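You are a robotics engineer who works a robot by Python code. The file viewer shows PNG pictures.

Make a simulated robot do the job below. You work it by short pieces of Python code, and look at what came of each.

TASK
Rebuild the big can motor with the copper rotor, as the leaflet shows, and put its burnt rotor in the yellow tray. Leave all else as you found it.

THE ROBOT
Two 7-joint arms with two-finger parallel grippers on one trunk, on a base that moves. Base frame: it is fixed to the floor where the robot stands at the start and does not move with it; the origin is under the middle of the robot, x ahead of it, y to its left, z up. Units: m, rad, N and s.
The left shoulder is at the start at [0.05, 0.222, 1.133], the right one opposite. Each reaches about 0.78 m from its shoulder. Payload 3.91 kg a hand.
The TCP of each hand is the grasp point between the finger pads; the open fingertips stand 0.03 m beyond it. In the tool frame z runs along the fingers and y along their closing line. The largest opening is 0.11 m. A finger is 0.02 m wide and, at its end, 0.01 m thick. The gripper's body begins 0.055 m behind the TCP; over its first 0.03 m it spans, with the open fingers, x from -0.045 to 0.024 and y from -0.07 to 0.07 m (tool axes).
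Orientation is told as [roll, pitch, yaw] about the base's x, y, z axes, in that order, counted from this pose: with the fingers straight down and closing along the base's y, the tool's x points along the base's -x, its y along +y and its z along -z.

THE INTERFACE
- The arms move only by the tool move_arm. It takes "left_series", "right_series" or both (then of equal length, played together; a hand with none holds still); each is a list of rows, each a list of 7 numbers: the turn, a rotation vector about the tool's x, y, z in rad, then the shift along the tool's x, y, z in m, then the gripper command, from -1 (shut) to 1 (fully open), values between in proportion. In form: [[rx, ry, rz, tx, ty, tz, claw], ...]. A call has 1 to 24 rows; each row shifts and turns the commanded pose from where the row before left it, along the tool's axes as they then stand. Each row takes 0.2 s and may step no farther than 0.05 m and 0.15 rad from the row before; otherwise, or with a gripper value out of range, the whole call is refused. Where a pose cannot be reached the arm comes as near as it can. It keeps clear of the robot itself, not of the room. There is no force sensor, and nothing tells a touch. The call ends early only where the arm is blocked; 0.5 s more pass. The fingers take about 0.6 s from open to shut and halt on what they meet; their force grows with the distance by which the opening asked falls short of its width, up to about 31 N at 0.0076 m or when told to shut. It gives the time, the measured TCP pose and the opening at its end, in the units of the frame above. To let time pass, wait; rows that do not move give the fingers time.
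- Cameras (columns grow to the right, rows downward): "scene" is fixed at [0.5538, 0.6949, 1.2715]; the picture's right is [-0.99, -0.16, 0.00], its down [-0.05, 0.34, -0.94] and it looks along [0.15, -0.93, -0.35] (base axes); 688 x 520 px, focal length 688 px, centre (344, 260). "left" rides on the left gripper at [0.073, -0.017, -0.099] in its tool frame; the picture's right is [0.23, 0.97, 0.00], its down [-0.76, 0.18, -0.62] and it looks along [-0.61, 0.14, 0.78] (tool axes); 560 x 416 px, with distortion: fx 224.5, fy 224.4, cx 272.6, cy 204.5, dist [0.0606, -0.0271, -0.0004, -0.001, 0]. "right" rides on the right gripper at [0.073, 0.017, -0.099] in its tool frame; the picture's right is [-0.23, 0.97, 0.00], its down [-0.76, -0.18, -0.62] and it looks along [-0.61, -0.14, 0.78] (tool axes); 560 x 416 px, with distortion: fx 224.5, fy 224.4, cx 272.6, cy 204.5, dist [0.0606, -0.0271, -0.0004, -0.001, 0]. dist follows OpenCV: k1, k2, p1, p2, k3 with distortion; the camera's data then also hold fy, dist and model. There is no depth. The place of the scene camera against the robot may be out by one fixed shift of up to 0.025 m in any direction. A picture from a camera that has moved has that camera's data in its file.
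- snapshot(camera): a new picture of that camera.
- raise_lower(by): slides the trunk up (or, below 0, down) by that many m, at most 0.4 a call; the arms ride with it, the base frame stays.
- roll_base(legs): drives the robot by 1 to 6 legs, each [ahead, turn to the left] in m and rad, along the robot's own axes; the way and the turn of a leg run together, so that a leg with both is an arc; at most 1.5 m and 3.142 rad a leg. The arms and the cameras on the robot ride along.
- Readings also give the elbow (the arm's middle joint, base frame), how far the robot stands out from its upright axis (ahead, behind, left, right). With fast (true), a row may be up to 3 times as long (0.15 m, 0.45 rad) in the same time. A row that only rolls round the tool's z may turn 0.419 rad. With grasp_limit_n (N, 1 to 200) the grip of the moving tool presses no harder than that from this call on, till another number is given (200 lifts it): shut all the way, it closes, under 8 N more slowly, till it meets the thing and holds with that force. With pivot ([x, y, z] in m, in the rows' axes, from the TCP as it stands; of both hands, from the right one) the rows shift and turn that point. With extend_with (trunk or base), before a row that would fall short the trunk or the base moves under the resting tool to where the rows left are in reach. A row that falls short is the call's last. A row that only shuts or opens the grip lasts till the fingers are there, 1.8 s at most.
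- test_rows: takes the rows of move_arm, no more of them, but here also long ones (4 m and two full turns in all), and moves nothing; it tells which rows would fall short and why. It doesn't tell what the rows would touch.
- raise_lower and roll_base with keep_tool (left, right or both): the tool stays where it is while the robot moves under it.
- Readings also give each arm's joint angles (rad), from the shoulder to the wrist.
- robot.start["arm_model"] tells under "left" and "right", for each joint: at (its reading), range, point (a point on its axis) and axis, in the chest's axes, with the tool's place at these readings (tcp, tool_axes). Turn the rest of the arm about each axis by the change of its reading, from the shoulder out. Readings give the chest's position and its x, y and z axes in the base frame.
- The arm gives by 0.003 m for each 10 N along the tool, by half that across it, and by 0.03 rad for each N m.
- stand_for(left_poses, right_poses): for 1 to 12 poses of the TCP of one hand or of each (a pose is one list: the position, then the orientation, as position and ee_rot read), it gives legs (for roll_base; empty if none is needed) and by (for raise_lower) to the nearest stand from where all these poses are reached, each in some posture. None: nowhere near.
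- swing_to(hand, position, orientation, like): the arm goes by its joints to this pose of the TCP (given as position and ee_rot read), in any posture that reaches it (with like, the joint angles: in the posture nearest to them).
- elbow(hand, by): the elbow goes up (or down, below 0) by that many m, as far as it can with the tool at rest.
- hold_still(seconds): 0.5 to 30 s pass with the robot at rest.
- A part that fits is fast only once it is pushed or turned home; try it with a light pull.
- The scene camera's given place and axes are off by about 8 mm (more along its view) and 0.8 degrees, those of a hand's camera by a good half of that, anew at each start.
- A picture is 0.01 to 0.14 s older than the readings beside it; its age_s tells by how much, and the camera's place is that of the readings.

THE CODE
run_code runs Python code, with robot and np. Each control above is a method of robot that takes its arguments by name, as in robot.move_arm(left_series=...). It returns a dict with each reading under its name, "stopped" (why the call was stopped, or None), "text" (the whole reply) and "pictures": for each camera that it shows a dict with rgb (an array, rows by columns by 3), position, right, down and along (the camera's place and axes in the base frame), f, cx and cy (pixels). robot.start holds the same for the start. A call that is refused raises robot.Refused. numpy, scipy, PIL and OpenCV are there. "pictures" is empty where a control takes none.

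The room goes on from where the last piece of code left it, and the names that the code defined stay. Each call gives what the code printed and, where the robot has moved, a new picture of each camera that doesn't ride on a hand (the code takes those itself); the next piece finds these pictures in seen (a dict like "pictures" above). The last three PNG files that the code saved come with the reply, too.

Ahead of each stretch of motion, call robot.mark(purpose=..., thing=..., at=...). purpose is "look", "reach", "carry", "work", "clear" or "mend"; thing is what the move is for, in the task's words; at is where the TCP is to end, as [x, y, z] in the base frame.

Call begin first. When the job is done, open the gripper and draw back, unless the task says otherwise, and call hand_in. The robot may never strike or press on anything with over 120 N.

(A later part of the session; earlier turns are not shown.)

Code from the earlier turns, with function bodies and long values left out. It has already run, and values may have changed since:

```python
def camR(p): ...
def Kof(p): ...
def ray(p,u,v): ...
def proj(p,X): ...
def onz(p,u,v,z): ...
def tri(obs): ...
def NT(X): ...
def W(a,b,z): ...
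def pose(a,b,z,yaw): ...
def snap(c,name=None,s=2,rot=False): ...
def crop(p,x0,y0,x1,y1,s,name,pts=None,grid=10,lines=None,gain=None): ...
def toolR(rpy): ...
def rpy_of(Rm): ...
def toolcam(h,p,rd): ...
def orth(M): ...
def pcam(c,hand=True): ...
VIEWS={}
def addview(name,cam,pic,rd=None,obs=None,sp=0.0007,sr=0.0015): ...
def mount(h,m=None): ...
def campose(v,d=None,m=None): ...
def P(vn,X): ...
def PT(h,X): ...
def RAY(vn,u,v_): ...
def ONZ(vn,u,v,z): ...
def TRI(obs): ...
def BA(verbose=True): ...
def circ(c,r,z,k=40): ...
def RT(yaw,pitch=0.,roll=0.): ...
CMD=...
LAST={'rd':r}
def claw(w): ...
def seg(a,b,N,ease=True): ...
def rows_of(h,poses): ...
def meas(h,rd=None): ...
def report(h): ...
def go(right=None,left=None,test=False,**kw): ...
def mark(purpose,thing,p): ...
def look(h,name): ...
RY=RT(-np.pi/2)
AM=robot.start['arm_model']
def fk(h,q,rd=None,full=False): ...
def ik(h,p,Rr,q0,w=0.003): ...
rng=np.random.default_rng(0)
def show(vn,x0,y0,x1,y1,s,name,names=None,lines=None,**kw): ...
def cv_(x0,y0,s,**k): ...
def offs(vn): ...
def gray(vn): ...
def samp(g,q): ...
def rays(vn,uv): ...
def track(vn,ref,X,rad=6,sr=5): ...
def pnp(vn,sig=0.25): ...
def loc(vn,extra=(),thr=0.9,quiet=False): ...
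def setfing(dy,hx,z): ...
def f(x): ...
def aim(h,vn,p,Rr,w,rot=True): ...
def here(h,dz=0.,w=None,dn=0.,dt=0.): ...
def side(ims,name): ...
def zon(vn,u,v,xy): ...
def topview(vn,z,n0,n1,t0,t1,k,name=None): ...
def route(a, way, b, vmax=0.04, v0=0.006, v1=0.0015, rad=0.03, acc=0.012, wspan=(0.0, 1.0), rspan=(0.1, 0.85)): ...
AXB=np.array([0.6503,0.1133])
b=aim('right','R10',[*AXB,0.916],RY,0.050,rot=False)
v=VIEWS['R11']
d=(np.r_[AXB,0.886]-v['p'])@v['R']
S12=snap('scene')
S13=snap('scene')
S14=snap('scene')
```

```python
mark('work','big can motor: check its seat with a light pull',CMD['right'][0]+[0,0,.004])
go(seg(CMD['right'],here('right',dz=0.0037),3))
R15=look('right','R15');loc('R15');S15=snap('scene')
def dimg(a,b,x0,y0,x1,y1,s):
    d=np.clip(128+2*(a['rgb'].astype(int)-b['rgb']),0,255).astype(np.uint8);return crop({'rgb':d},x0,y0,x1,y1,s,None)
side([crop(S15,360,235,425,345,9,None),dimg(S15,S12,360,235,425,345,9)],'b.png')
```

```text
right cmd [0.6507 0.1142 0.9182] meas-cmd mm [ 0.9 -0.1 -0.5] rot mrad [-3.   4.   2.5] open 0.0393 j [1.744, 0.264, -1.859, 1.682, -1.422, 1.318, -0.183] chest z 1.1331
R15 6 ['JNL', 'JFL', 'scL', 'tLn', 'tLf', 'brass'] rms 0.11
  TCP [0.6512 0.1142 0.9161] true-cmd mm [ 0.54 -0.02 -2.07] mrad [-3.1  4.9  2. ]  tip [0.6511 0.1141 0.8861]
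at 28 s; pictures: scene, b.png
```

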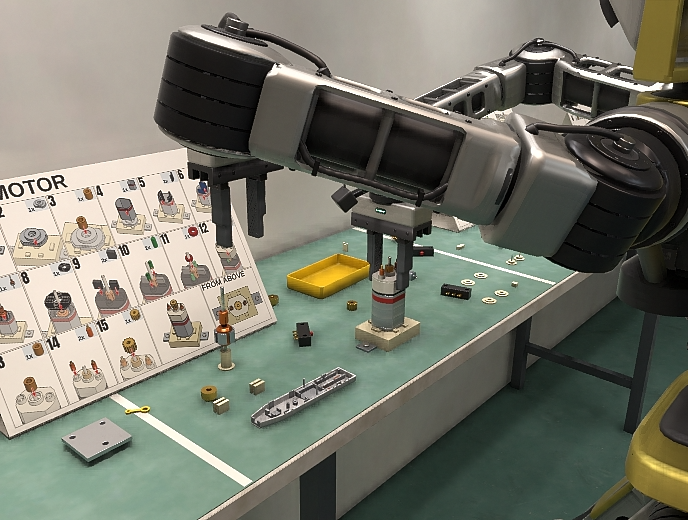

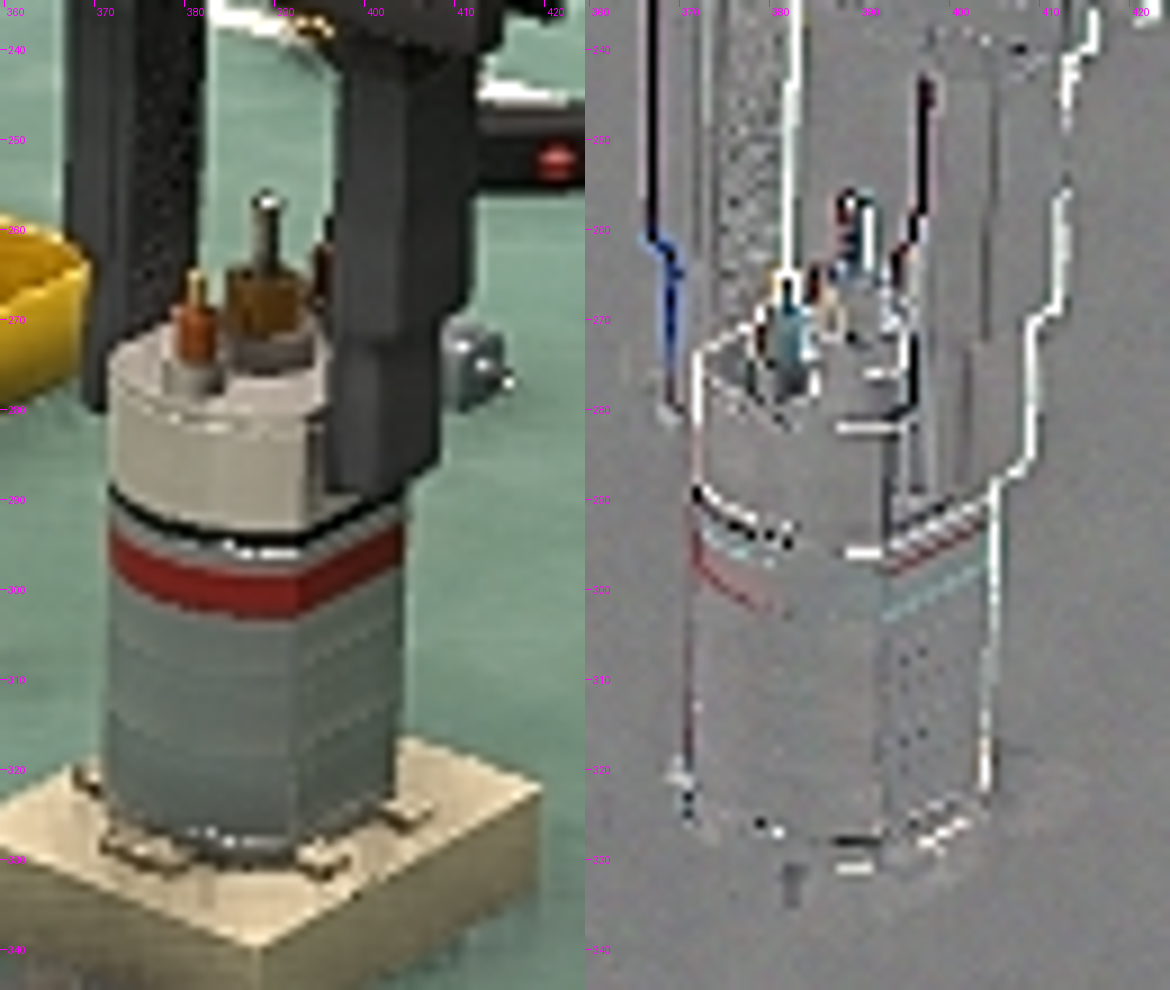

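```python
mark('work','big can motor: press it home in its jig',CMD['right'][0]-[0,0,.002])
a=CMD['right']
go(seg(a,here('right',dz=-0.003,dn=-0.0003),2,ease=False)+seg(here('right',dz=-0.003,dn=-0.0003),here('right',dz=-0.0082,dn=-0.0003),3))
R16=look('right','R16');loc('R16');S16=snap('scene')
go(seg(CMD['right'],here('right',dz=0.0085),4))
R17=look('right','R17');loc('R17');S17=snap('scene')
side([dimg(S16,S12,360,235,425,345,7),dimg(S17,S12,360,235,425,345,7),crop(S17,360,235,425,345,7,None)],'b.png')
side([show(k,210,90,330,240,6,None,names=['shaft','termL','BNL']) for k in('R16','R17')],'a.png')
```

```text
right cmd [0.6504 0.1142 0.91  ] meas-cmd mm [-0.3  0.4  7.2] rot mrad [-2.  -4.   2.5] open 0.0393 j [1.742, 0.264, -1.859, 1.688, -1.433, 1.312, -0.176] chest z 1.1323
R16 6 ['JNL', 'JFL', 'scL', 'tLn', 'tLf', 'brass'] rms 0.12
  TCP [0.6503 0.1141 0.9159] true-cmd mm [-0.04 -0.07  5.87] mrad [-2.1 -4.2  1.5]  tip [0.6505 0.1141 0.8859]
right cmd [0.6504 0.1142 0.9185] meas-cmd mm [-0.1  0.3 -1.3] rot mrad [-0.   2.   1.5] open 0.0393 j [1.744, 0.265, -1.857, 1.688, -1.428, 1.316, -0.18] chest z 1.133
R17 6 ['JNL', 'JFL', 'scL', 'tLn', 'tLf', 'brass'] rms 0.09
  TCP [0.6508 0.1141 0.9162] true-cmd mm [ 0.42 -0.14 -2.33] mrad [-0.7  2.   2.2]  tip [0.6507 0.114  0.8862]
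at 30 s; pictures: scene, b.png, a.png
```

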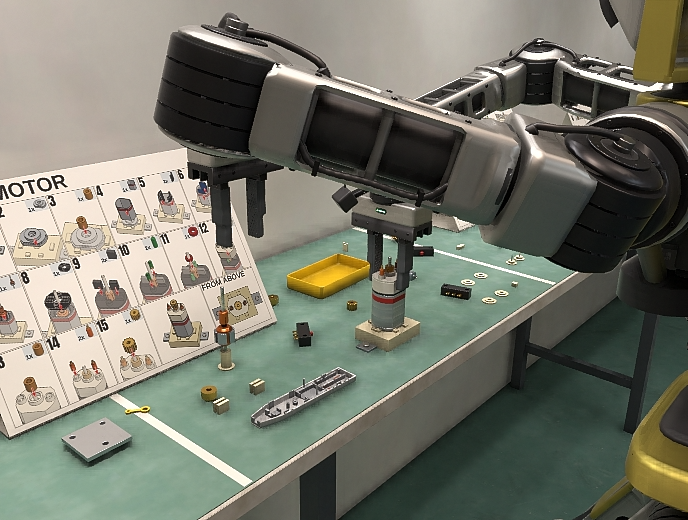

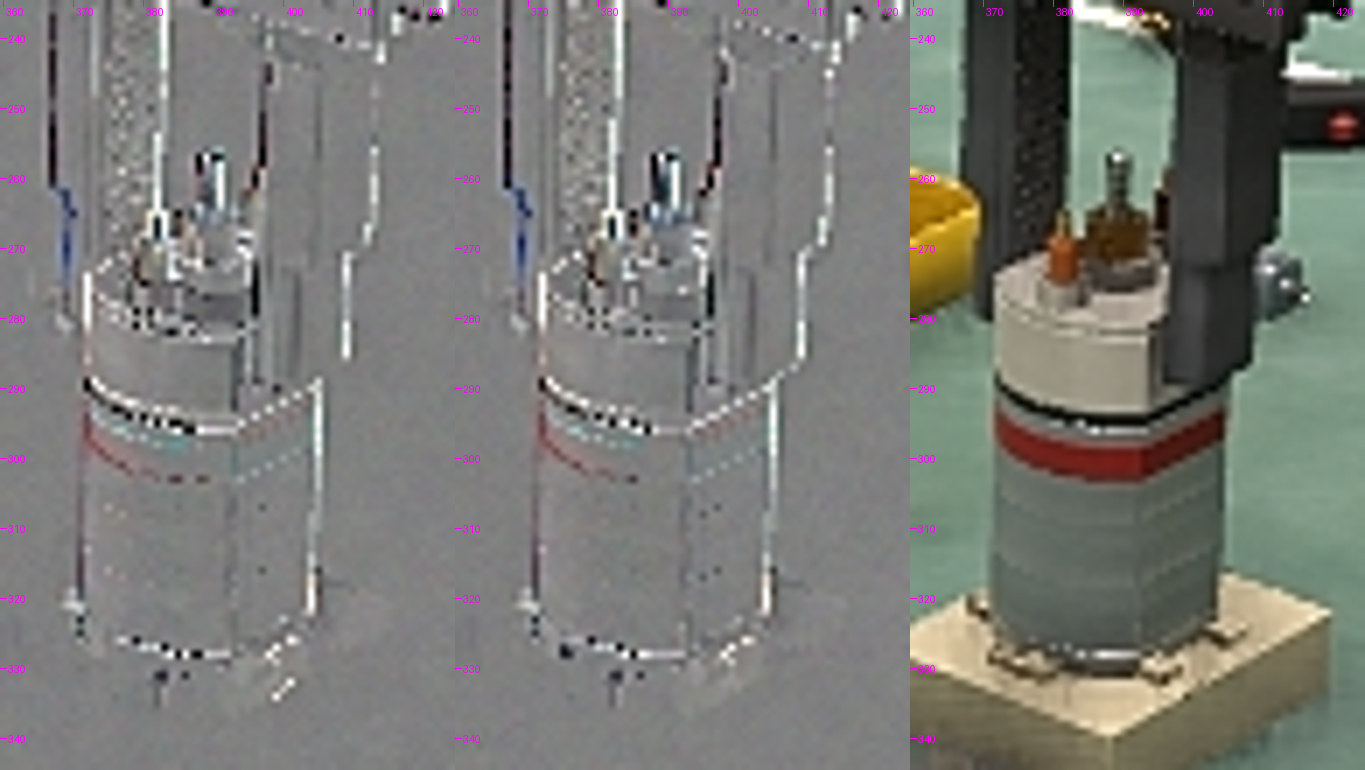

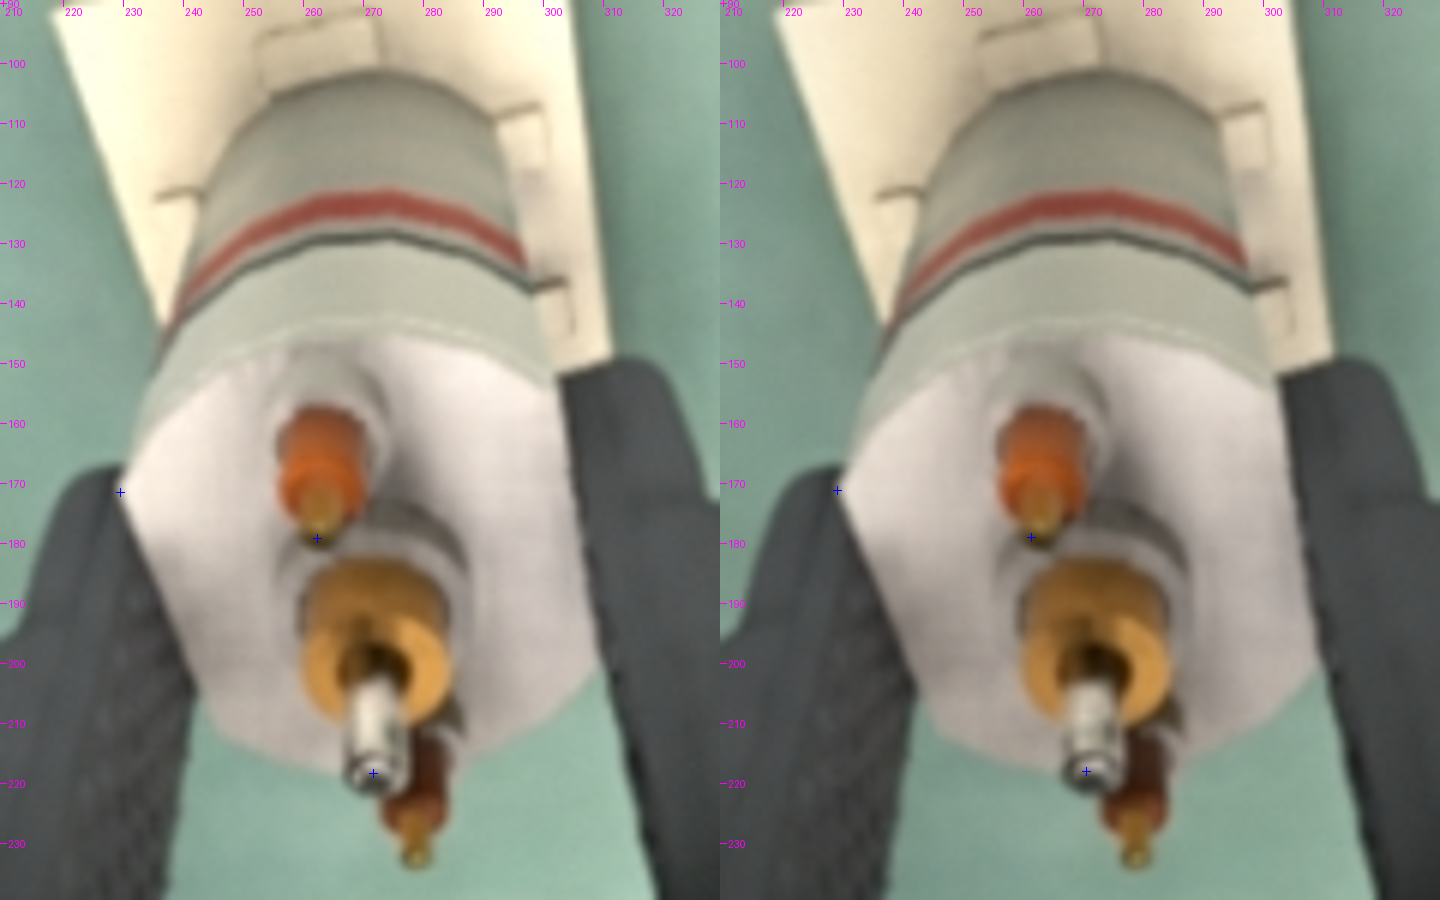

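```python
go(seg(CMD['right'],here('right',dz=0.0012),2))
R18=look('right','R18');loc('R18');S18=snap('scene')
side([dimg(S17,S16,360,235,425,345,7),dimg(S18,S17,360,235,425,345,7),crop(S18,360,235,425,345,7,None)],'b.png')
side([dimg(R18,R17,200,40,340,240,5),dimg(R17,R16,200,40,340,240,5)],'a.png')
```

```text
right cmd [0.6504 0.1142 0.9197] meas-cmd mm [ 0.2 -0.2 -1.5] rot mrad [-0.   2.   1.5] open 0.0393 j [1.745, 0.267, -1.855, 1.689, -1.426, 1.318, -0.18] chest z 1.1331
R18 6 ['JNL', 'JFL', 'scL', 'tLn', 'tLf', 'brass'] rms 0.05
  TCP [0.6507 0.114  0.9177] true-cmd mm [ 0.34 -0.18 -2.  ] mrad [-0.   1.4  2.1]  tip [0.6507 0.114  0.8877]
at 30 s; pictures: scene, b.png, a.png
```

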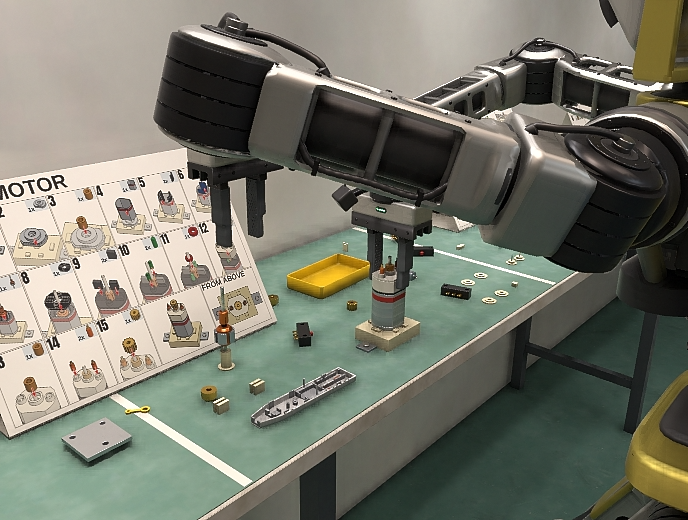

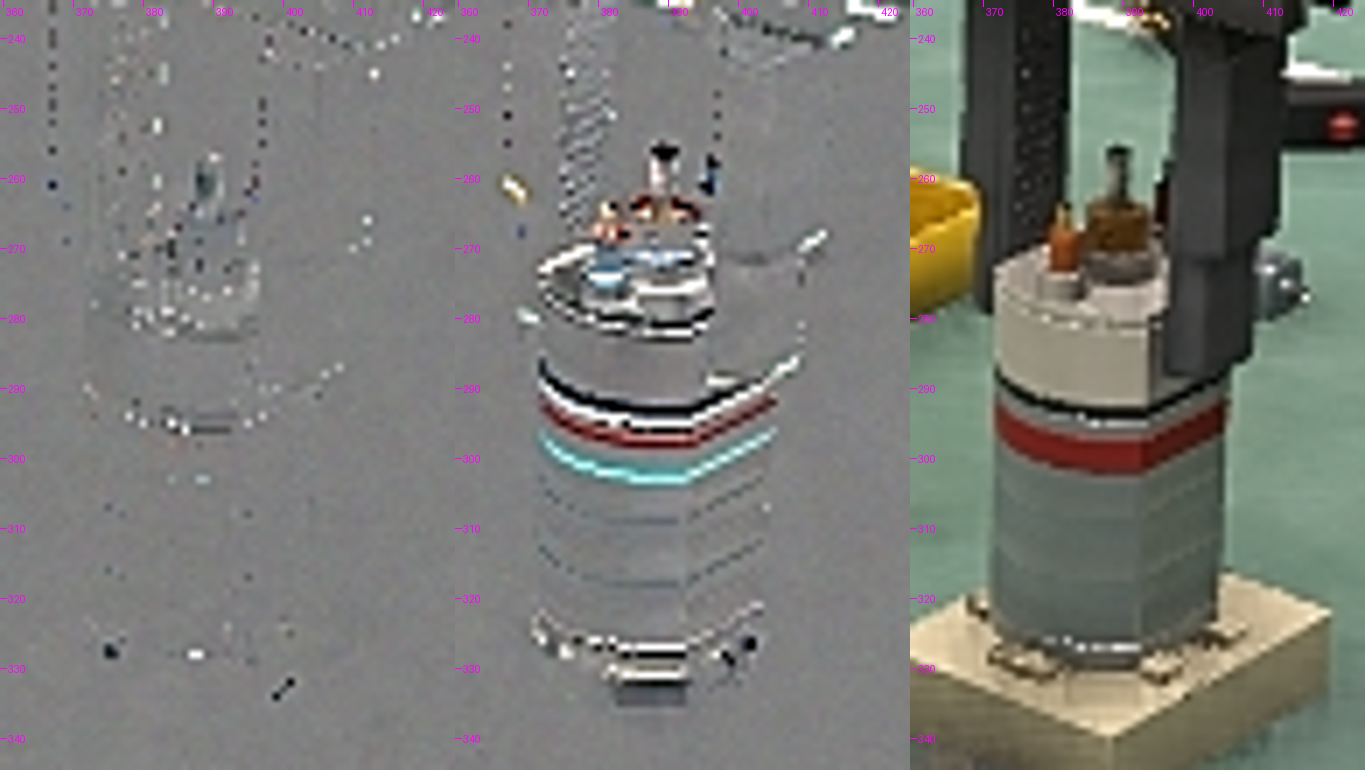

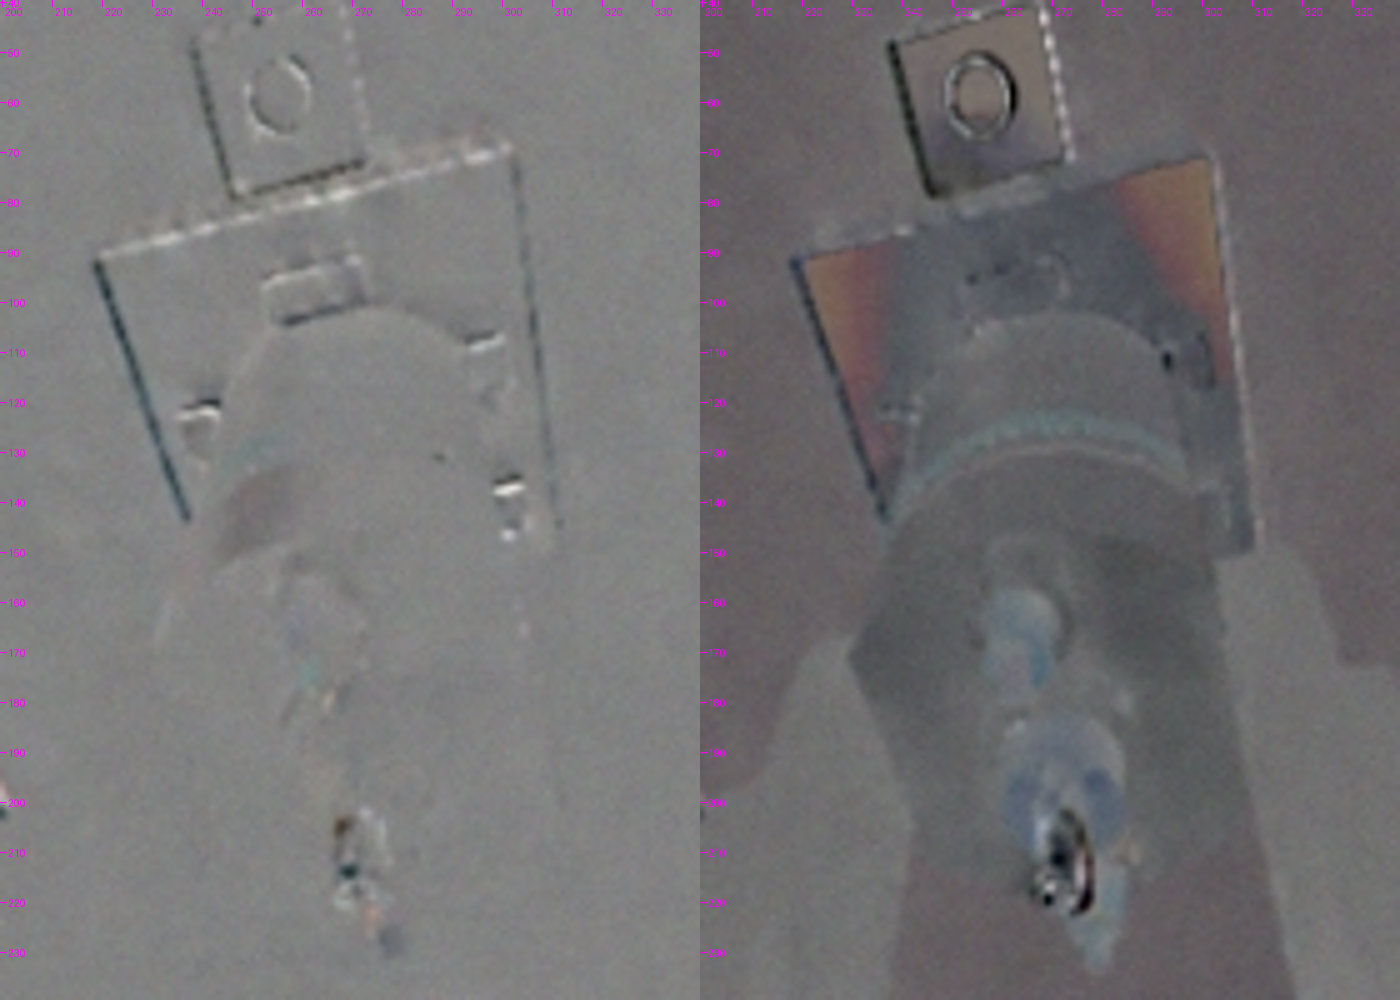

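```python
mark('carry','big can motor: rest it in its jig',[0.6504,0.1138,0.9157])
go(seg(CMD['right'],[np.array([0.6502,0.1140,0.9162]),RY,0.],3))
R19=look('right','R19');loc('R19');S19=snap('scene')
def RH(yaw,pitch):
    z=np.array([np.cos(pitch)*np.cos(yaw),np.cos(pitch)*np.sin(yaw),-np.sin(pitch)]);x=np.array([np.sin(pitch)*np.cos(yaw),np.sin(pitch)*np.sin(yaw),np.cos(pitch)]);return np.c_[x,np.cross(z,x),z]
lo,hi=np.array(AM['left']['range']).T
print(LAST['rd']['left_joint angles'])
for yw in(0,-15,-30,-45):
    Rr=RH(np.radians(yw),np.radians(10));p=np.r_[AXB,0.852]-0.02*Rr[:,2];sol=[]
    for i in range(30):
        q,e,mg=ik('left',p,Rr,rng.uniform(lo,hi),w=0.0003)
        if e<1e-3: sol.append((mg,q,fk('left',q,full=True)[2]))
    print(yw)
    for mg,q,pts in sorted(sol,key=lambda x:-x[0])[:6]: print('  ',round(mg,2),np.round(q,2),pts[3],pts[5])
```

```text
right cmd [0.6502 0.114  0.9162] meas-cmd mm [-0.3  1.1  0.7] rot mrad [1.  0.  1.5] open 0.0393 j [1.742, 0.269, -1.857, 1.691, -1.431, 1.314, -0.178] chest z 1.1332
R19 6 ['JNL', 'JFL', 'scL', 'tLn', 'tLf', 'brass'] rms 0.08
  TCP [0.6503 0.1137 0.9161] true-cmd mm [ 0.14 -0.3  -0.14] mrad [ 0.8 -0.1  3.5]  tip [0.6503 0.1137 0.8861]
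[1.972, 0.764, -1.852, 1.621, -1.286, 1.56, -2.342]
0
   0.58 [ 0.16  0.18 -1.18  1.91 -1.09 -1.27 -1.87] [0.3398 0.3787 0.8418] [0.4435 0.1133 0.8885]
   0.57 [ 0.13  0.17 -1.16  1.91  2.04  1.25  1.26] [0.3332 0.3757 0.8403] [0.4435 0.1132 0.8885]
   0.55 [ 0.36  0.24 -1.37  1.91 -0.97 -1.45 -1.76] [0.3926 0.396  0.8593] [0.4435 0.1133 0.8885]
   0.49 [-0.01  0.09 -1.02  1.91 -1.19 -1.1  -1.96] [0.2935 0.3541 0.8352] [0.4435 0.1133 0.8884]
   0.48 [-0.04  0.08 -0.99  1.91 -1.2  -1.07 -1.97] [0.2865 0.3496 0.835 ] [0.4435 0.1133 0.8885]
   0.46 [ 0.47  0.25 -1.49  1.91 -0.9  -1.55 -1.69] [0.4209 0.4007 0.873 ] [0.4435 0.1133 0.8885]
-15
   0.48 [ 0.21  0.38 -1.19  2.03  2.22  1.04  1.26] [0.3527 0.4366 0.8576] [0.4505 0.1668 0.8885]
   0.48 [-0.15  0.16 -0.82  2.03 -0.96 -0.7  -2.21] [0.2568 0.3749 0.8381] [0.4505 0.1668 0.8884]
   0.48 [ 0.02  0.28 -0.99  2.03 -0.95 -0.86 -2.04] [0.3015 0.4098 0.8427] [0.4505 0.1668 0.8884]
   0.48 [-0.01  0.26 -0.97  2.03 -0.96 -0.84 -2.06] [0.295  0.4055 0.8415] [0.4505 0.1668 0.8884]
   0.48 [-0.14  0.16 -0.83  2.03  2.19  0.71  0.94] [0.2593 0.3771 0.8381] [0.4505 0.1668 0.8885]
   0.48 [ 0.63  0.44 -1.62  2.03 -0.78 -1.34 -1.6 ] [0.4484 0.4548 0.9087] [0.4505 0.1668 0.8885]
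-30
   0.44 [ 0.68  0.61 -1.61  2.08  2.37  0.99  1.58] [0.4441 0.5004 0.9343] [0.4712 0.2166 0.8885]
   0.44 [ 0.22  0.53 -1.11  2.08 -0.73 -0.7  -1.96] [0.3511 0.4789 0.8753] [0.4712 0.2167 0.8885]
   0.44 [ 0.13  0.49 -1.01  2.08 -0.7  -0.64 -2.07] [0.331  0.4681 0.8658] [0.4712 0.2167 0.8884]
   0.44 [ 0.02  0.42 -0.89  2.08 -0.62 -0.57 -2.24] [0.3038 0.4495 0.8549] [0.4712 0.2167 0.8884]
   0.44 [ 0.81  0.6  -1.76  2.08 -0.76 -1.06 -1.47] [0.4682 0.4979 0.9538] [0.4712 0.2167 0.8885]
   0.44 [ 0.76  0.61 -1.7   2.08 -0.76 -1.03 -1.5 ] [0.4583 0.4994 0.9456] [0.4712 0.2167 0.8885]
-45
   0.46 [ 1.12  0.67 -2.02  2.05  2.27  0.82  1.98] [0.4998 0.5175 1.018 ] [0.504  0.2595 0.8885]
   0.46 [ 1.07  0.69 -1.97  2.05  2.27  0.79  1.95] [0.4923 0.5211 1.0101] [0.504  0.2595 0.8885]
   0.46 [ 0.51  0.72 -1.32  2.05 -0.69 -0.47 -1.72] [0.4035 0.5271 0.9292] [0.5041 0.2595 0.8885]
   0.46 [ 0.47  0.71 -1.28  2.05 -0.66 -0.45 -1.78] [0.3966 0.5252 0.9237] [0.5041 0.2595 0.8885]
   0.46 [ 0.94  0.72 -1.82  2.05 -0.86 -0.71 -1.3 ] [0.4717 0.5281 0.9894] [0.5041 0.2595 0.8885]
   0.46 [ 0.29  0.66 -1.07  2.05 -0.45 -0.37 -2.11] [0.3643 0.5119 0.8996] [0.5041 0.2595 0.8884]
at 31 s; pictures: scene
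```

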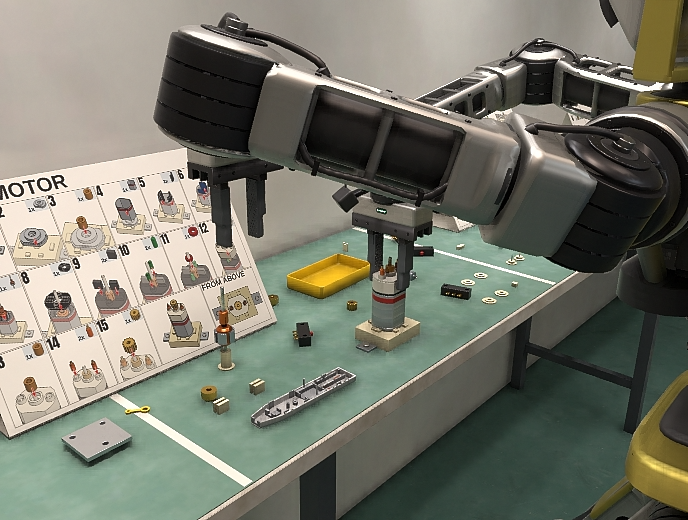

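```python
RL=RH(np.radians(-42),np.radians(12))
CAN=np.array([0.6503,0.1135,0.855])
GL=CAN-0.02*RL[:,2]
def box(x0,x1,y0,y1,z0,z1,k=4): return np.array([[x,y,z] for x in np.linspace(x0,x1,k) for y in np.linspace(y0,y1,k+3) for z in np.linspace(z0,z1,k)])
def handpts(h,w):
    s=-1 if h=='left' else 1
    cam=np.array([[x,s*.017+y,z] for x,z in[(.089,-.086),(.057,-.112),(.103,-.104),(.071,-.13)] for y in(-.022,0,.022)])
    return np.r_[box(-.01,.01,w/2,w/2+.018,-.055,.03),box(-.01,.01,-w/2-.018,-w/2,-.055,.03),box(-.045,.024,-.07,.07,-.085,-.055),box(-.045,.04,-.055,.055,-.13,-.085),box(-.04,.04,-.04,.04,-.23,-.13),cam]
from scipy.spatial import cKDTree
def armpts(h,q):
    a,b,pts=fk(h,q,full=True);return a+handpts(h,CMD[h][2])@b.T,np.linspace(pts[3],pts[5],10)
hr,fr=armpts('right',LAST['rd']['right_joint angles']);tr=cKDTree(hr)
def swingcheck(h,q0,q1):
    for s in np.linspace(0,1,13):
        q=q0+s*(q1-q0);hp,fp=armpts(h,q);a,b,pts=fk(h,q,full=True)
        rot=np.min(np.hypot(np.hypot(hp[:,0]-.762,hp[:,1]-.338),np.maximum(hp[:,2]-.93,0)))
        leaf=np.min(np.where(hp[:,1]>.18,(0.81+0.553*(hp[:,2]-.8)-hp[:,0])*.875,1))
        print(round(s,2),a,'right %.3f'%tr.query(hp)[0].min(),'rotor %.3f'%rot,'leaflet %.3f'%leaf,'low %.3f'%hp[hp[:,0]>.53,2].min(),'elbow',pts[3])
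q0=np.array(LAST['rd']['left_joint angles'])
PRE=GL-0.075*RL[:,2]+[0,0,0.015];print(GL,PRE)
for qs in([0.94,0.72,-1.82,2.05,-0.86,-0.71,-1.3],[1.12,0.67,-2.02,2.05,2.27,0.82,1.98]):
    q1,e,mg=ik('left',PRE,RL,np.array(qs),w=0.001);print(q1,e,mg);swingcheck('left',q0,q1)
print('final',tr.query(GL+handpts('left',.07)@RL.T)[0].min(),(GL+handpts('left',.07)@RL.T)[:,2].min())
```

```text
[0.6358 0.1266 0.8592] [0.5812 0.1757 0.8898]
[ 0.9389  0.9438 -1.881   2.3582 -0.8184 -0.826  -1.4191] 2.608973225070523e-06 0.155020247368439
0.0 [0.7107 0.3446 1.0299] right 0.086 rotor 0.082 leaflet 0.175 low 1.000 elbow [0.4964 0.5383 1.2171]
0.08 [0.7054 0.3071 0.9912] right 0.047 rotor 0.054 leaflet 0.159 low 0.955 elbow [0.5    0.5417 1.1976]
0.17 [0.6943 0.2698 0.96  ] right 0.018 rotor 0.068 leaflet 0.154 low 0.919 elbow [0.5018 0.5451 1.1781]
0.25 [0.6796 0.2345 0.9366] right 0.007 rotor 0.056 leaflet 0.156 low 0.891 elbow [0.5019 0.5484 1.1587]
0.33 [0.6632 0.2028 0.9208] right 0.004 rotor 0.082 leaflet 0.166 low 0.873 elbow [0.5001 0.5517 1.1397]
0.42 [0.6469 0.176  0.9116] right 0.005 rotor 0.104 leaflet 0.169 low 0.863 elbow [0.4967 0.5549 1.1211]
0.5 [0.6323 0.1553 0.9075] right 0.001 rotor 0.121 leaflet 0.173 low 0.860 elbow [0.4917 0.558  1.1032]
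0.58 [0.6202 0.1412 0.9065] right 0.002 rotor 0.125 leaflet 0.176 low 0.855 elbow [0.4852 0.561  1.086 ]
0.67 [0.6107 0.1344 0.9067] right 0.002 rotor 0.135 leaflet 0.181 low 0.849 elbow [0.4772 0.564  1.0697]
0.75 [0.6033 0.1348 0.9063] right 0.001 rotor 0.148 leaflet 0.188 low 0.848 elbow [0.4679 0.5669 1.0545]
0.83 [0.597  0.1422 0.9037] right 0.001 rotor 0.161 leaflet 0.197 low 0.857 elbow [0.4574 0.5698 1.0404]
0.92 [0.5902 0.1561 0.8983] right 0.023 rotor 0.174 leaflet 0.210 low 0.861 elbow [0.4458 0.5725 1.0275]
1.0 [0.5812 0.1757 0.8897] right 0.045 rotor 0.187 leaflet 0.196 low 0.857 elbow [0.4333 0.5752 1.016 ]
[ 1.1392  0.8889 -2.1007  2.3582  2.2978  0.9278  1.8426] 2.522744754659746e-06 0.15502115103101044
0.0 [0.7107 0.3446 1.0299] right 0.086 rotor 0.082 leaflet 0.175 low 1.000 elbow [0.4964 0.5383 1.2171]
0.08 [0.652  0.2972 1.0019] right 0.045 rotor 0.123 leaflet 0.188 low 0.966 elbow [0.4998 0.5408 1.2012]
0.17 [0.5953 0.2557 0.9982] right 0.018 rotor 0.136 leaflet 0.200 low 0.968 elbow [0.502  0.5432 1.1851]
0.25 [0.5495 0.2219 1.0145] right 0.002 rotor 0.130 leaflet 0.197 low 0.978 elbow [0.503  0.5457 1.1691]
0.33 [0.5214 0.1965 1.043 ] right 0.018 rotor 0.116 leaflet 0.202 low 0.970 elbow [0.5028 0.5481 1.1531]
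0.42 [0.5138 0.1793 1.0741] right 0.010 rotor 0.101 leaflet 0.196 low 0.983 elbow [0.5014 0.5504 1.1374]
0.5 [0.5254 0.1693 1.0981] right 0.009 rotor 0.112 leaflet 0.213 low 0.949 elbow [0.4989 0.5527 1.122 ]
0.58 [0.5508 0.1652 1.1066] right 0.015 rotor 0.118 leaflet 0.215 low 0.922 elbow [0.4953 0.555  1.1069]
0.67 [0.5815 0.165  1.0948] right 0.001 rotor 0.158 leaflet 0.247 low 0.904 elbow [0.4906 0.5573 1.0923]
0.75 [0.6079 0.1672 1.062 ] right 0.003 rotor 0.158 leaflet 0.224 low 0.896 elbow [0.4848 0.5595 1.0782]
0.83 [0.6206 0.1703 1.0116] right 0.002 rotor 0.182 leaflet 0.221 low 0.892 elbow [0.4781 0.5617 1.0647]
0.92 [0.6128 0.1733 0.951 ] right 0.017 rotor 0.151 leaflet 0.213 low 0.866 elbow [0.4705 0.5639 1.0519]
1.0 [0.5812 0.1757 0.8898] right 0.045 rotor 0.187 leaflet 0.196 low 0.857 elbow [0.462  0.566  1.0399]
final 0.026392521752771726 0.8265767347783106
at 31 s; pictures: none, as the robot has not moved
```

```python
def pathcheck(h,pth,tree=None):
    for p,Rr,w in pth:
        hp=p+handpts(h,w)@Rr.T
        rot=np.min(np.hypot(np.hypot(hp[:,0]-.762,hp[:,1]-.338),np.maximum(hp[:,2]-.93,0)))
        leaf=np.min(np.where(hp[:,1]>.18,(0.81+0.553*(hp[:,2]-.8)-hp[:,0])*.875,1))
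        mot=np.min(np.hypot(np.maximum(np.hypot(hp[:,0]-.65,hp[:,1]-.113)-.025,0),np.maximum(hp[:,2]-.927,0)))
        print(p,'other %.3f'%(tree.query(hp)[0].min() if tree else 9),'rotor %.3f'%rot,'motor %.3f'%mot,'leaflet %.3f'%leaf,'low %.3f'%hp[hp[:,0]>.45,2].min(),'wrist',p-0.19*Rr[:,2])
def bez(Pts,s):
    Pts=[np.array(x,float) for x in Pts]
    while len(Pts)>1: Pts=[(1-s)*a+s*b for a,b in zip(Pts[:-1],Pts[1:])]
    return Pts[0]
PRE=GL-0.06*RL[:,2]+[0,0,0.004]
N=22;pth=[]
for i in range(1,N+1):
    s=i/N;se=0.6*s+0.4*(3*s*s-2*s**3)
    yw=np.radians(-180+138*min(1,se/0.92));pt=np.radians(90-78*np.clip((se-0.15)/0.85,0,1))
    pth.append([bez([CMD['left'][0],[0.66,0.40,0.99],[0.60,0.28,0.90],PRE],se),RH(yw,pt),0.04+0.036*se])
print(np.abs(np.array(rows_of('left',pth))[:,:3]).max(),np.linalg.norm(np.array(rows_of('left',pth))[:,:3],axis=1).max())
pathcheck('left',pth,tr)
go(left=pth,test=True)
```

```text
0.13099500180747173 0.16713296694548724
[0.7055 0.3494 1.0263] other 0.085 rotor 0.081 motor 0.191 leaflet 0.175 low 0.996 wrist [0.7055 0.3494 1.2163]
[0.7003 0.3534 1.0218] other 0.084 rotor 0.078 motor 0.192 leaflet 0.174 low 0.992 wrist [0.7003 0.3534 1.2118]
[0.6944 0.3566 1.0163] other 0.083 rotor 0.075 motor 0.192 leaflet 0.174 low 0.986 wrist [0.6944 0.3566 1.2063]
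[0.688  0.3584 1.01  ] other 0.080 rotor 0.072 motor 0.191 leaflet 0.173 low 0.980 wrist [0.688  0.3584 1.2   ]
[0.681  0.3587 1.0027] other 0.080 rotor 0.070 motor 0.188 leaflet 0.170 low 0.972 wrist [0.6914 0.3643 1.1924]
[0.6736 0.357  0.9947] other 0.081 rotor 0.069 motor 0.184 leaflet 0.164 low 0.964 wrist [0.695  0.3723 1.1829]
[0.666  0.3534 0.986 ] other 0.082 rotor 0.070 motor 0.178 leaflet 0.160 low 0.955 wrist [0.6962 0.3815 1.1715]
[0.6582 0.3477 0.9767] other 0.085 rotor 0.073 motor 0.172 leaflet 0.157 low 0.945 wrist [0.6939 0.3915 1.1581]
[0.6504 0.34   0.967 ] other 0.085 rotor 0.076 motor 0.164 leaflet 0.156 low 0.935 wrist [0.6876 0.4012 1.1429]
[0.6427 0.3303 0.957 ] other 0.081 rotor 0.067 motor 0.156 leaflet 0.157 low 0.926 wrist [0.6768 0.4099 1.1261]
[0.6353 0.3189 0.947 ] other 0.078 rotor 0.064 motor 0.147 leaflet 0.161 low 0.916 wrist [0.6614 0.4164 1.1079]
[0.6282 0.3059 0.9371] other 0.076 rotor 0.067 motor 0.138 leaflet 0.165 low 0.907 wrist [0.6418 0.4198 1.0886]
[0.6216 0.2918 0.9275] other 0.073 rotor 0.076 motor 0.127 leaflet 0.169 low 0.899 wrist [0.6188 0.419  1.0685]
[0.6156 0.2767 0.9184] other 0.069 rotor 0.087 motor 0.115 leaflet 0.169 low 0.891 wrist [0.5933 0.4138 1.0481]
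[0.6103 0.2612 0.91  ] other 0.066 rotor 0.100 motor 0.102 leaflet 0.168 low 0.884 wrist [0.5667 0.4038 1.0278]
[0.6057 0.2455 0.9024] other 0.065 rotor 0.114 motor 0.085 leaflet 0.168 low 0.877 wrist [0.5401 0.3893 1.0079]
[0.6018 0.23   0.8957] other 0.066 rotor 0.127 motor 0.070 leaflet 0.168 low 0.872 wrist [0.5148 0.371  0.9888]
[0.5986 0.215  0.8899] other 0.061 rotor 0.142 motor 0.056 leaflet 0.169 low 0.868 wrist [0.4918 0.3497 0.9708]
[0.5961 0.2008 0.885 ] other 0.050 rotor 0.157 motor 0.045 leaflet 0.170 low 0.863 wrist [0.4717 0.3266 0.9543]
[0.5943 0.1878 0.8811] other 0.043 rotor 0.169 motor 0.038 leaflet 0.170 low 0.855 wrist [0.4599 0.3088 0.9393]
[0.593 0.176 0.878] other 0.042 rotor 0.176 motor 0.035 leaflet 0.170 low 0.848 wrist [0.4564 0.299  0.9263]
[0.5921 0.1659 0.8756] other 0.043 rotor 0.182 motor 0.035 leaflet 0.169 low 0.843 wrist [0.454  0.2902 0.9151]
every row is in reach
at 31 s; pictures: scene
```

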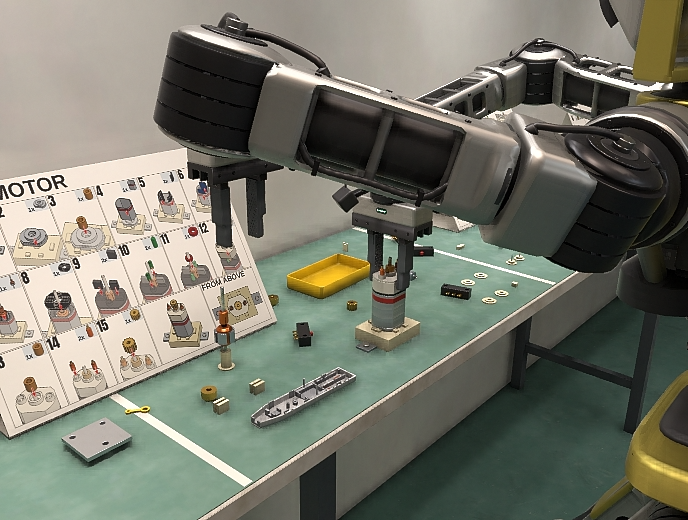

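```python
N=24;pth=[]
for i in range(1,N+1):
    s=i/N;se=0.6*s+0.4*(3*s*s-2*s**3);sr=0.85*s+0.15*(3*s*s-2*s**3)
    yw=np.radians(-180+138*min(1,sr/0.96));pt=np.radians(90-78*np.clip((sr-0.1)/0.9,0,1))
    pth.append([bez([CMD['left'][0],[0.66,0.40,0.99],[0.60,0.28,0.90],PRE],se),RH(yw,pt),0.04+0.036*se])
print(np.linalg.norm(np.array(rows_of('left',pth))[:,:3],axis=1).max())
txt=robot.test_rows(left_series=rows_of('left',pth))['text'];print(txt)
if 'every row' in txt:
    mark('reach','can of the big can motor, to hold it down',GL)
    go(left=pth);report('right')
    L3=look('left','L3');R20=look('right','R20');loc('R20')
    show('L3',0,0,560,300,2.5,'a.png',grid=20)
    show('R20',0,0,560,300,2.5,'b.png',names=[],grid=20)
```

```text
0.13114040977555308
every row is in reach
left cmd [0.5921 0.1659 0.8756] meas-cmd mm [-0.9 -0.5  1.3] rot mrad [-1.5  0.5  1.3] open 0.076 j [1.204, 0.796, -2.18, 2.283, -0.852, -0.977, -1.211] chest z 1.1342
right cmd [0.6502 0.114  0.9162] meas-cmd mm [-1.  -0.7  0.4] rot mrad [-0.   2.   1.5] open 0.0393 j [1.74, 0.269, -1.859, 1.691, -1.431, 1.312, -0.178] chest z 1.1342
R20 6 ['JNL', 'JFL', 'scL', 'tLn', 'tLf', 'brass'] rms 0.08
  TCP [0.65   0.1132 0.9161] true-cmd mm [-0.17 -0.84 -0.09] mrad [0.8 1.8 1.6]  tip [0.65   0.1132 0.8861]
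at 37 s; pictures: scene, a.png, b.png
```

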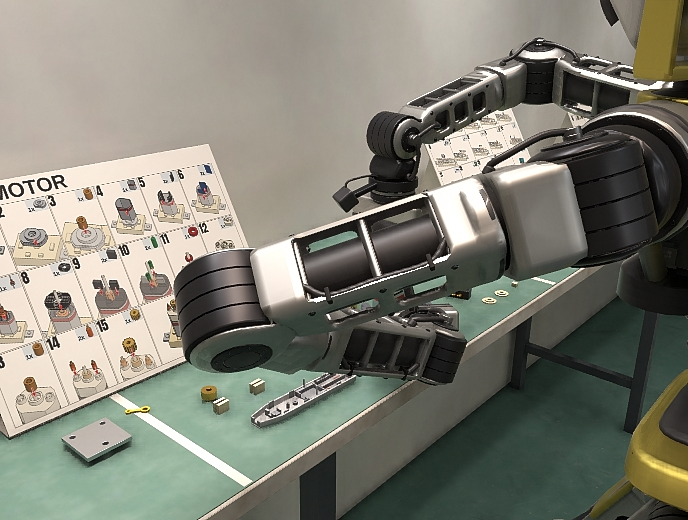

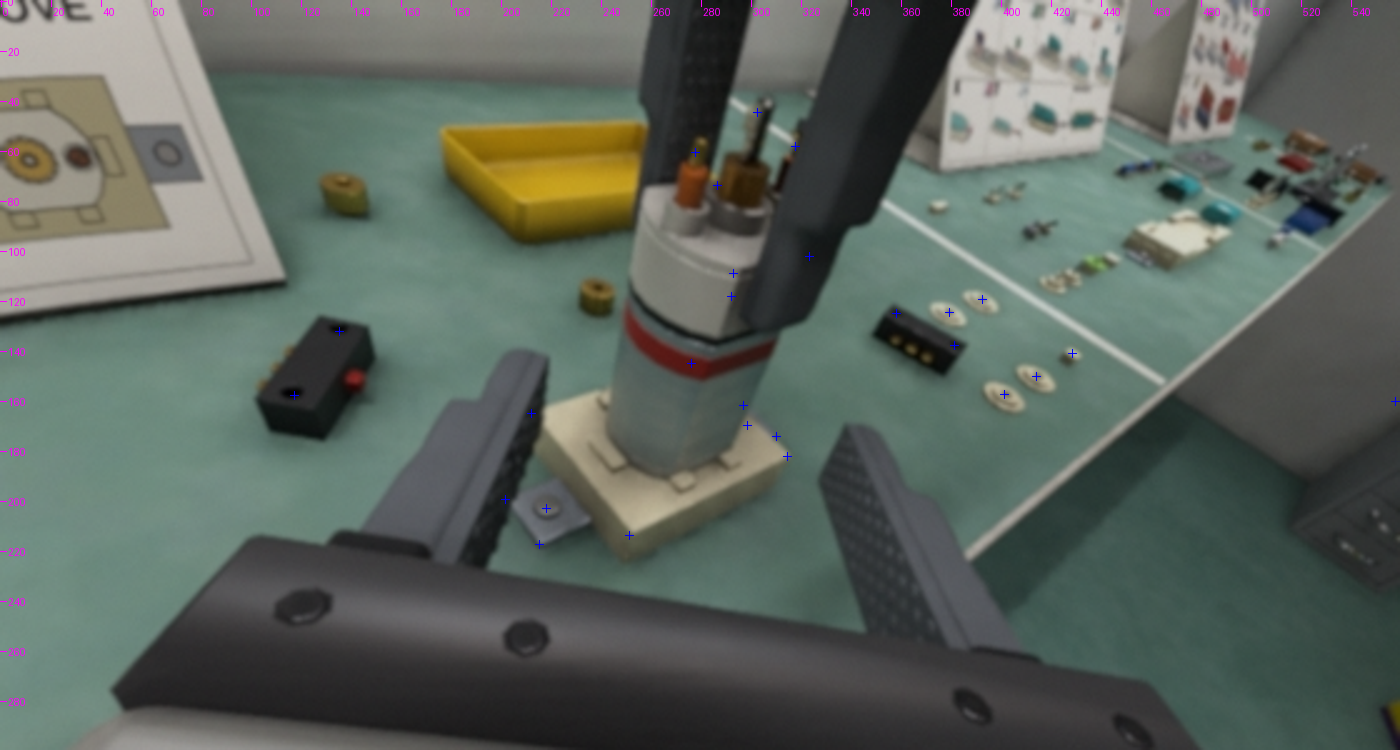

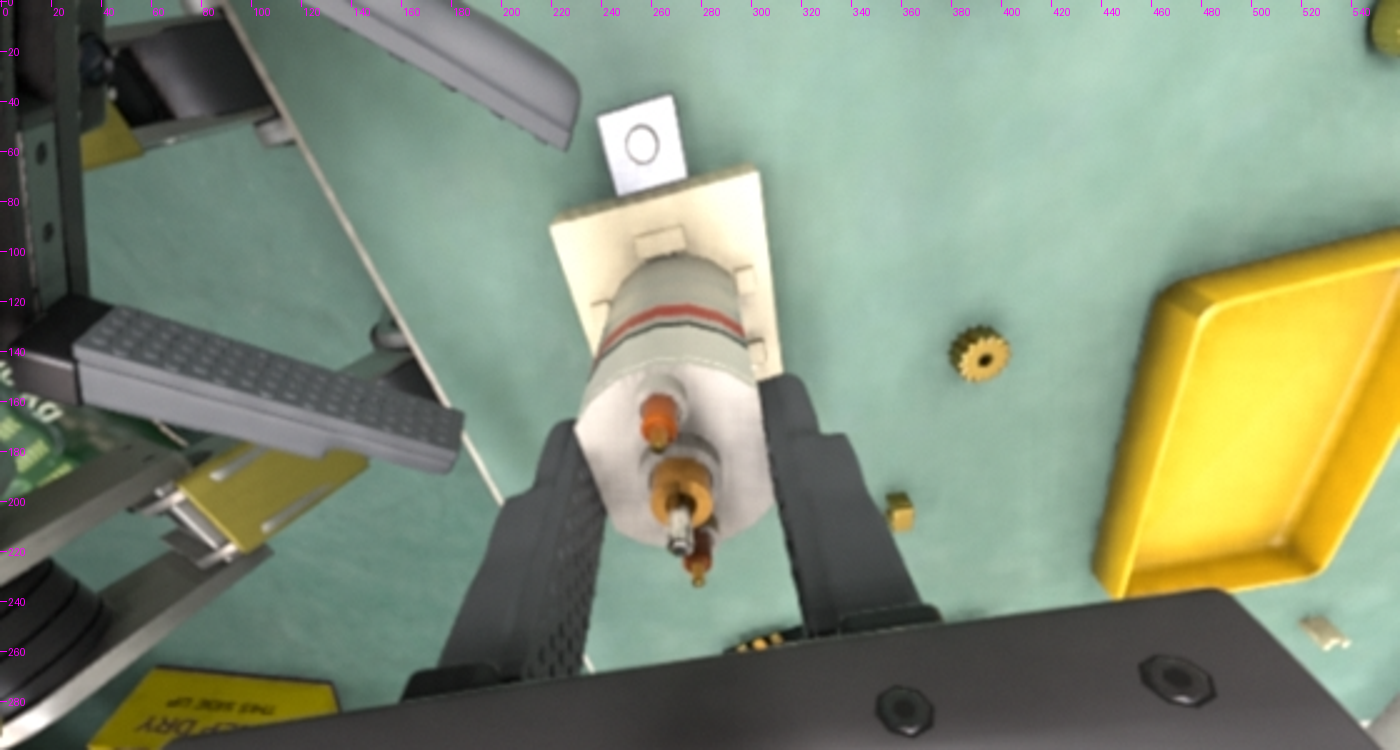

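```python
show('L3',195,30,335,230,6,'a.png',names=[],gain=0.7)
show('L3',335,105,445,175,11,'b.png',names=[],gain=0.7)
show('L3',95,60,255,185,8,'c.png',names=[],gain=0.7)
```

```text
at 37 s; pictures: a.png, b.png, c.png
```

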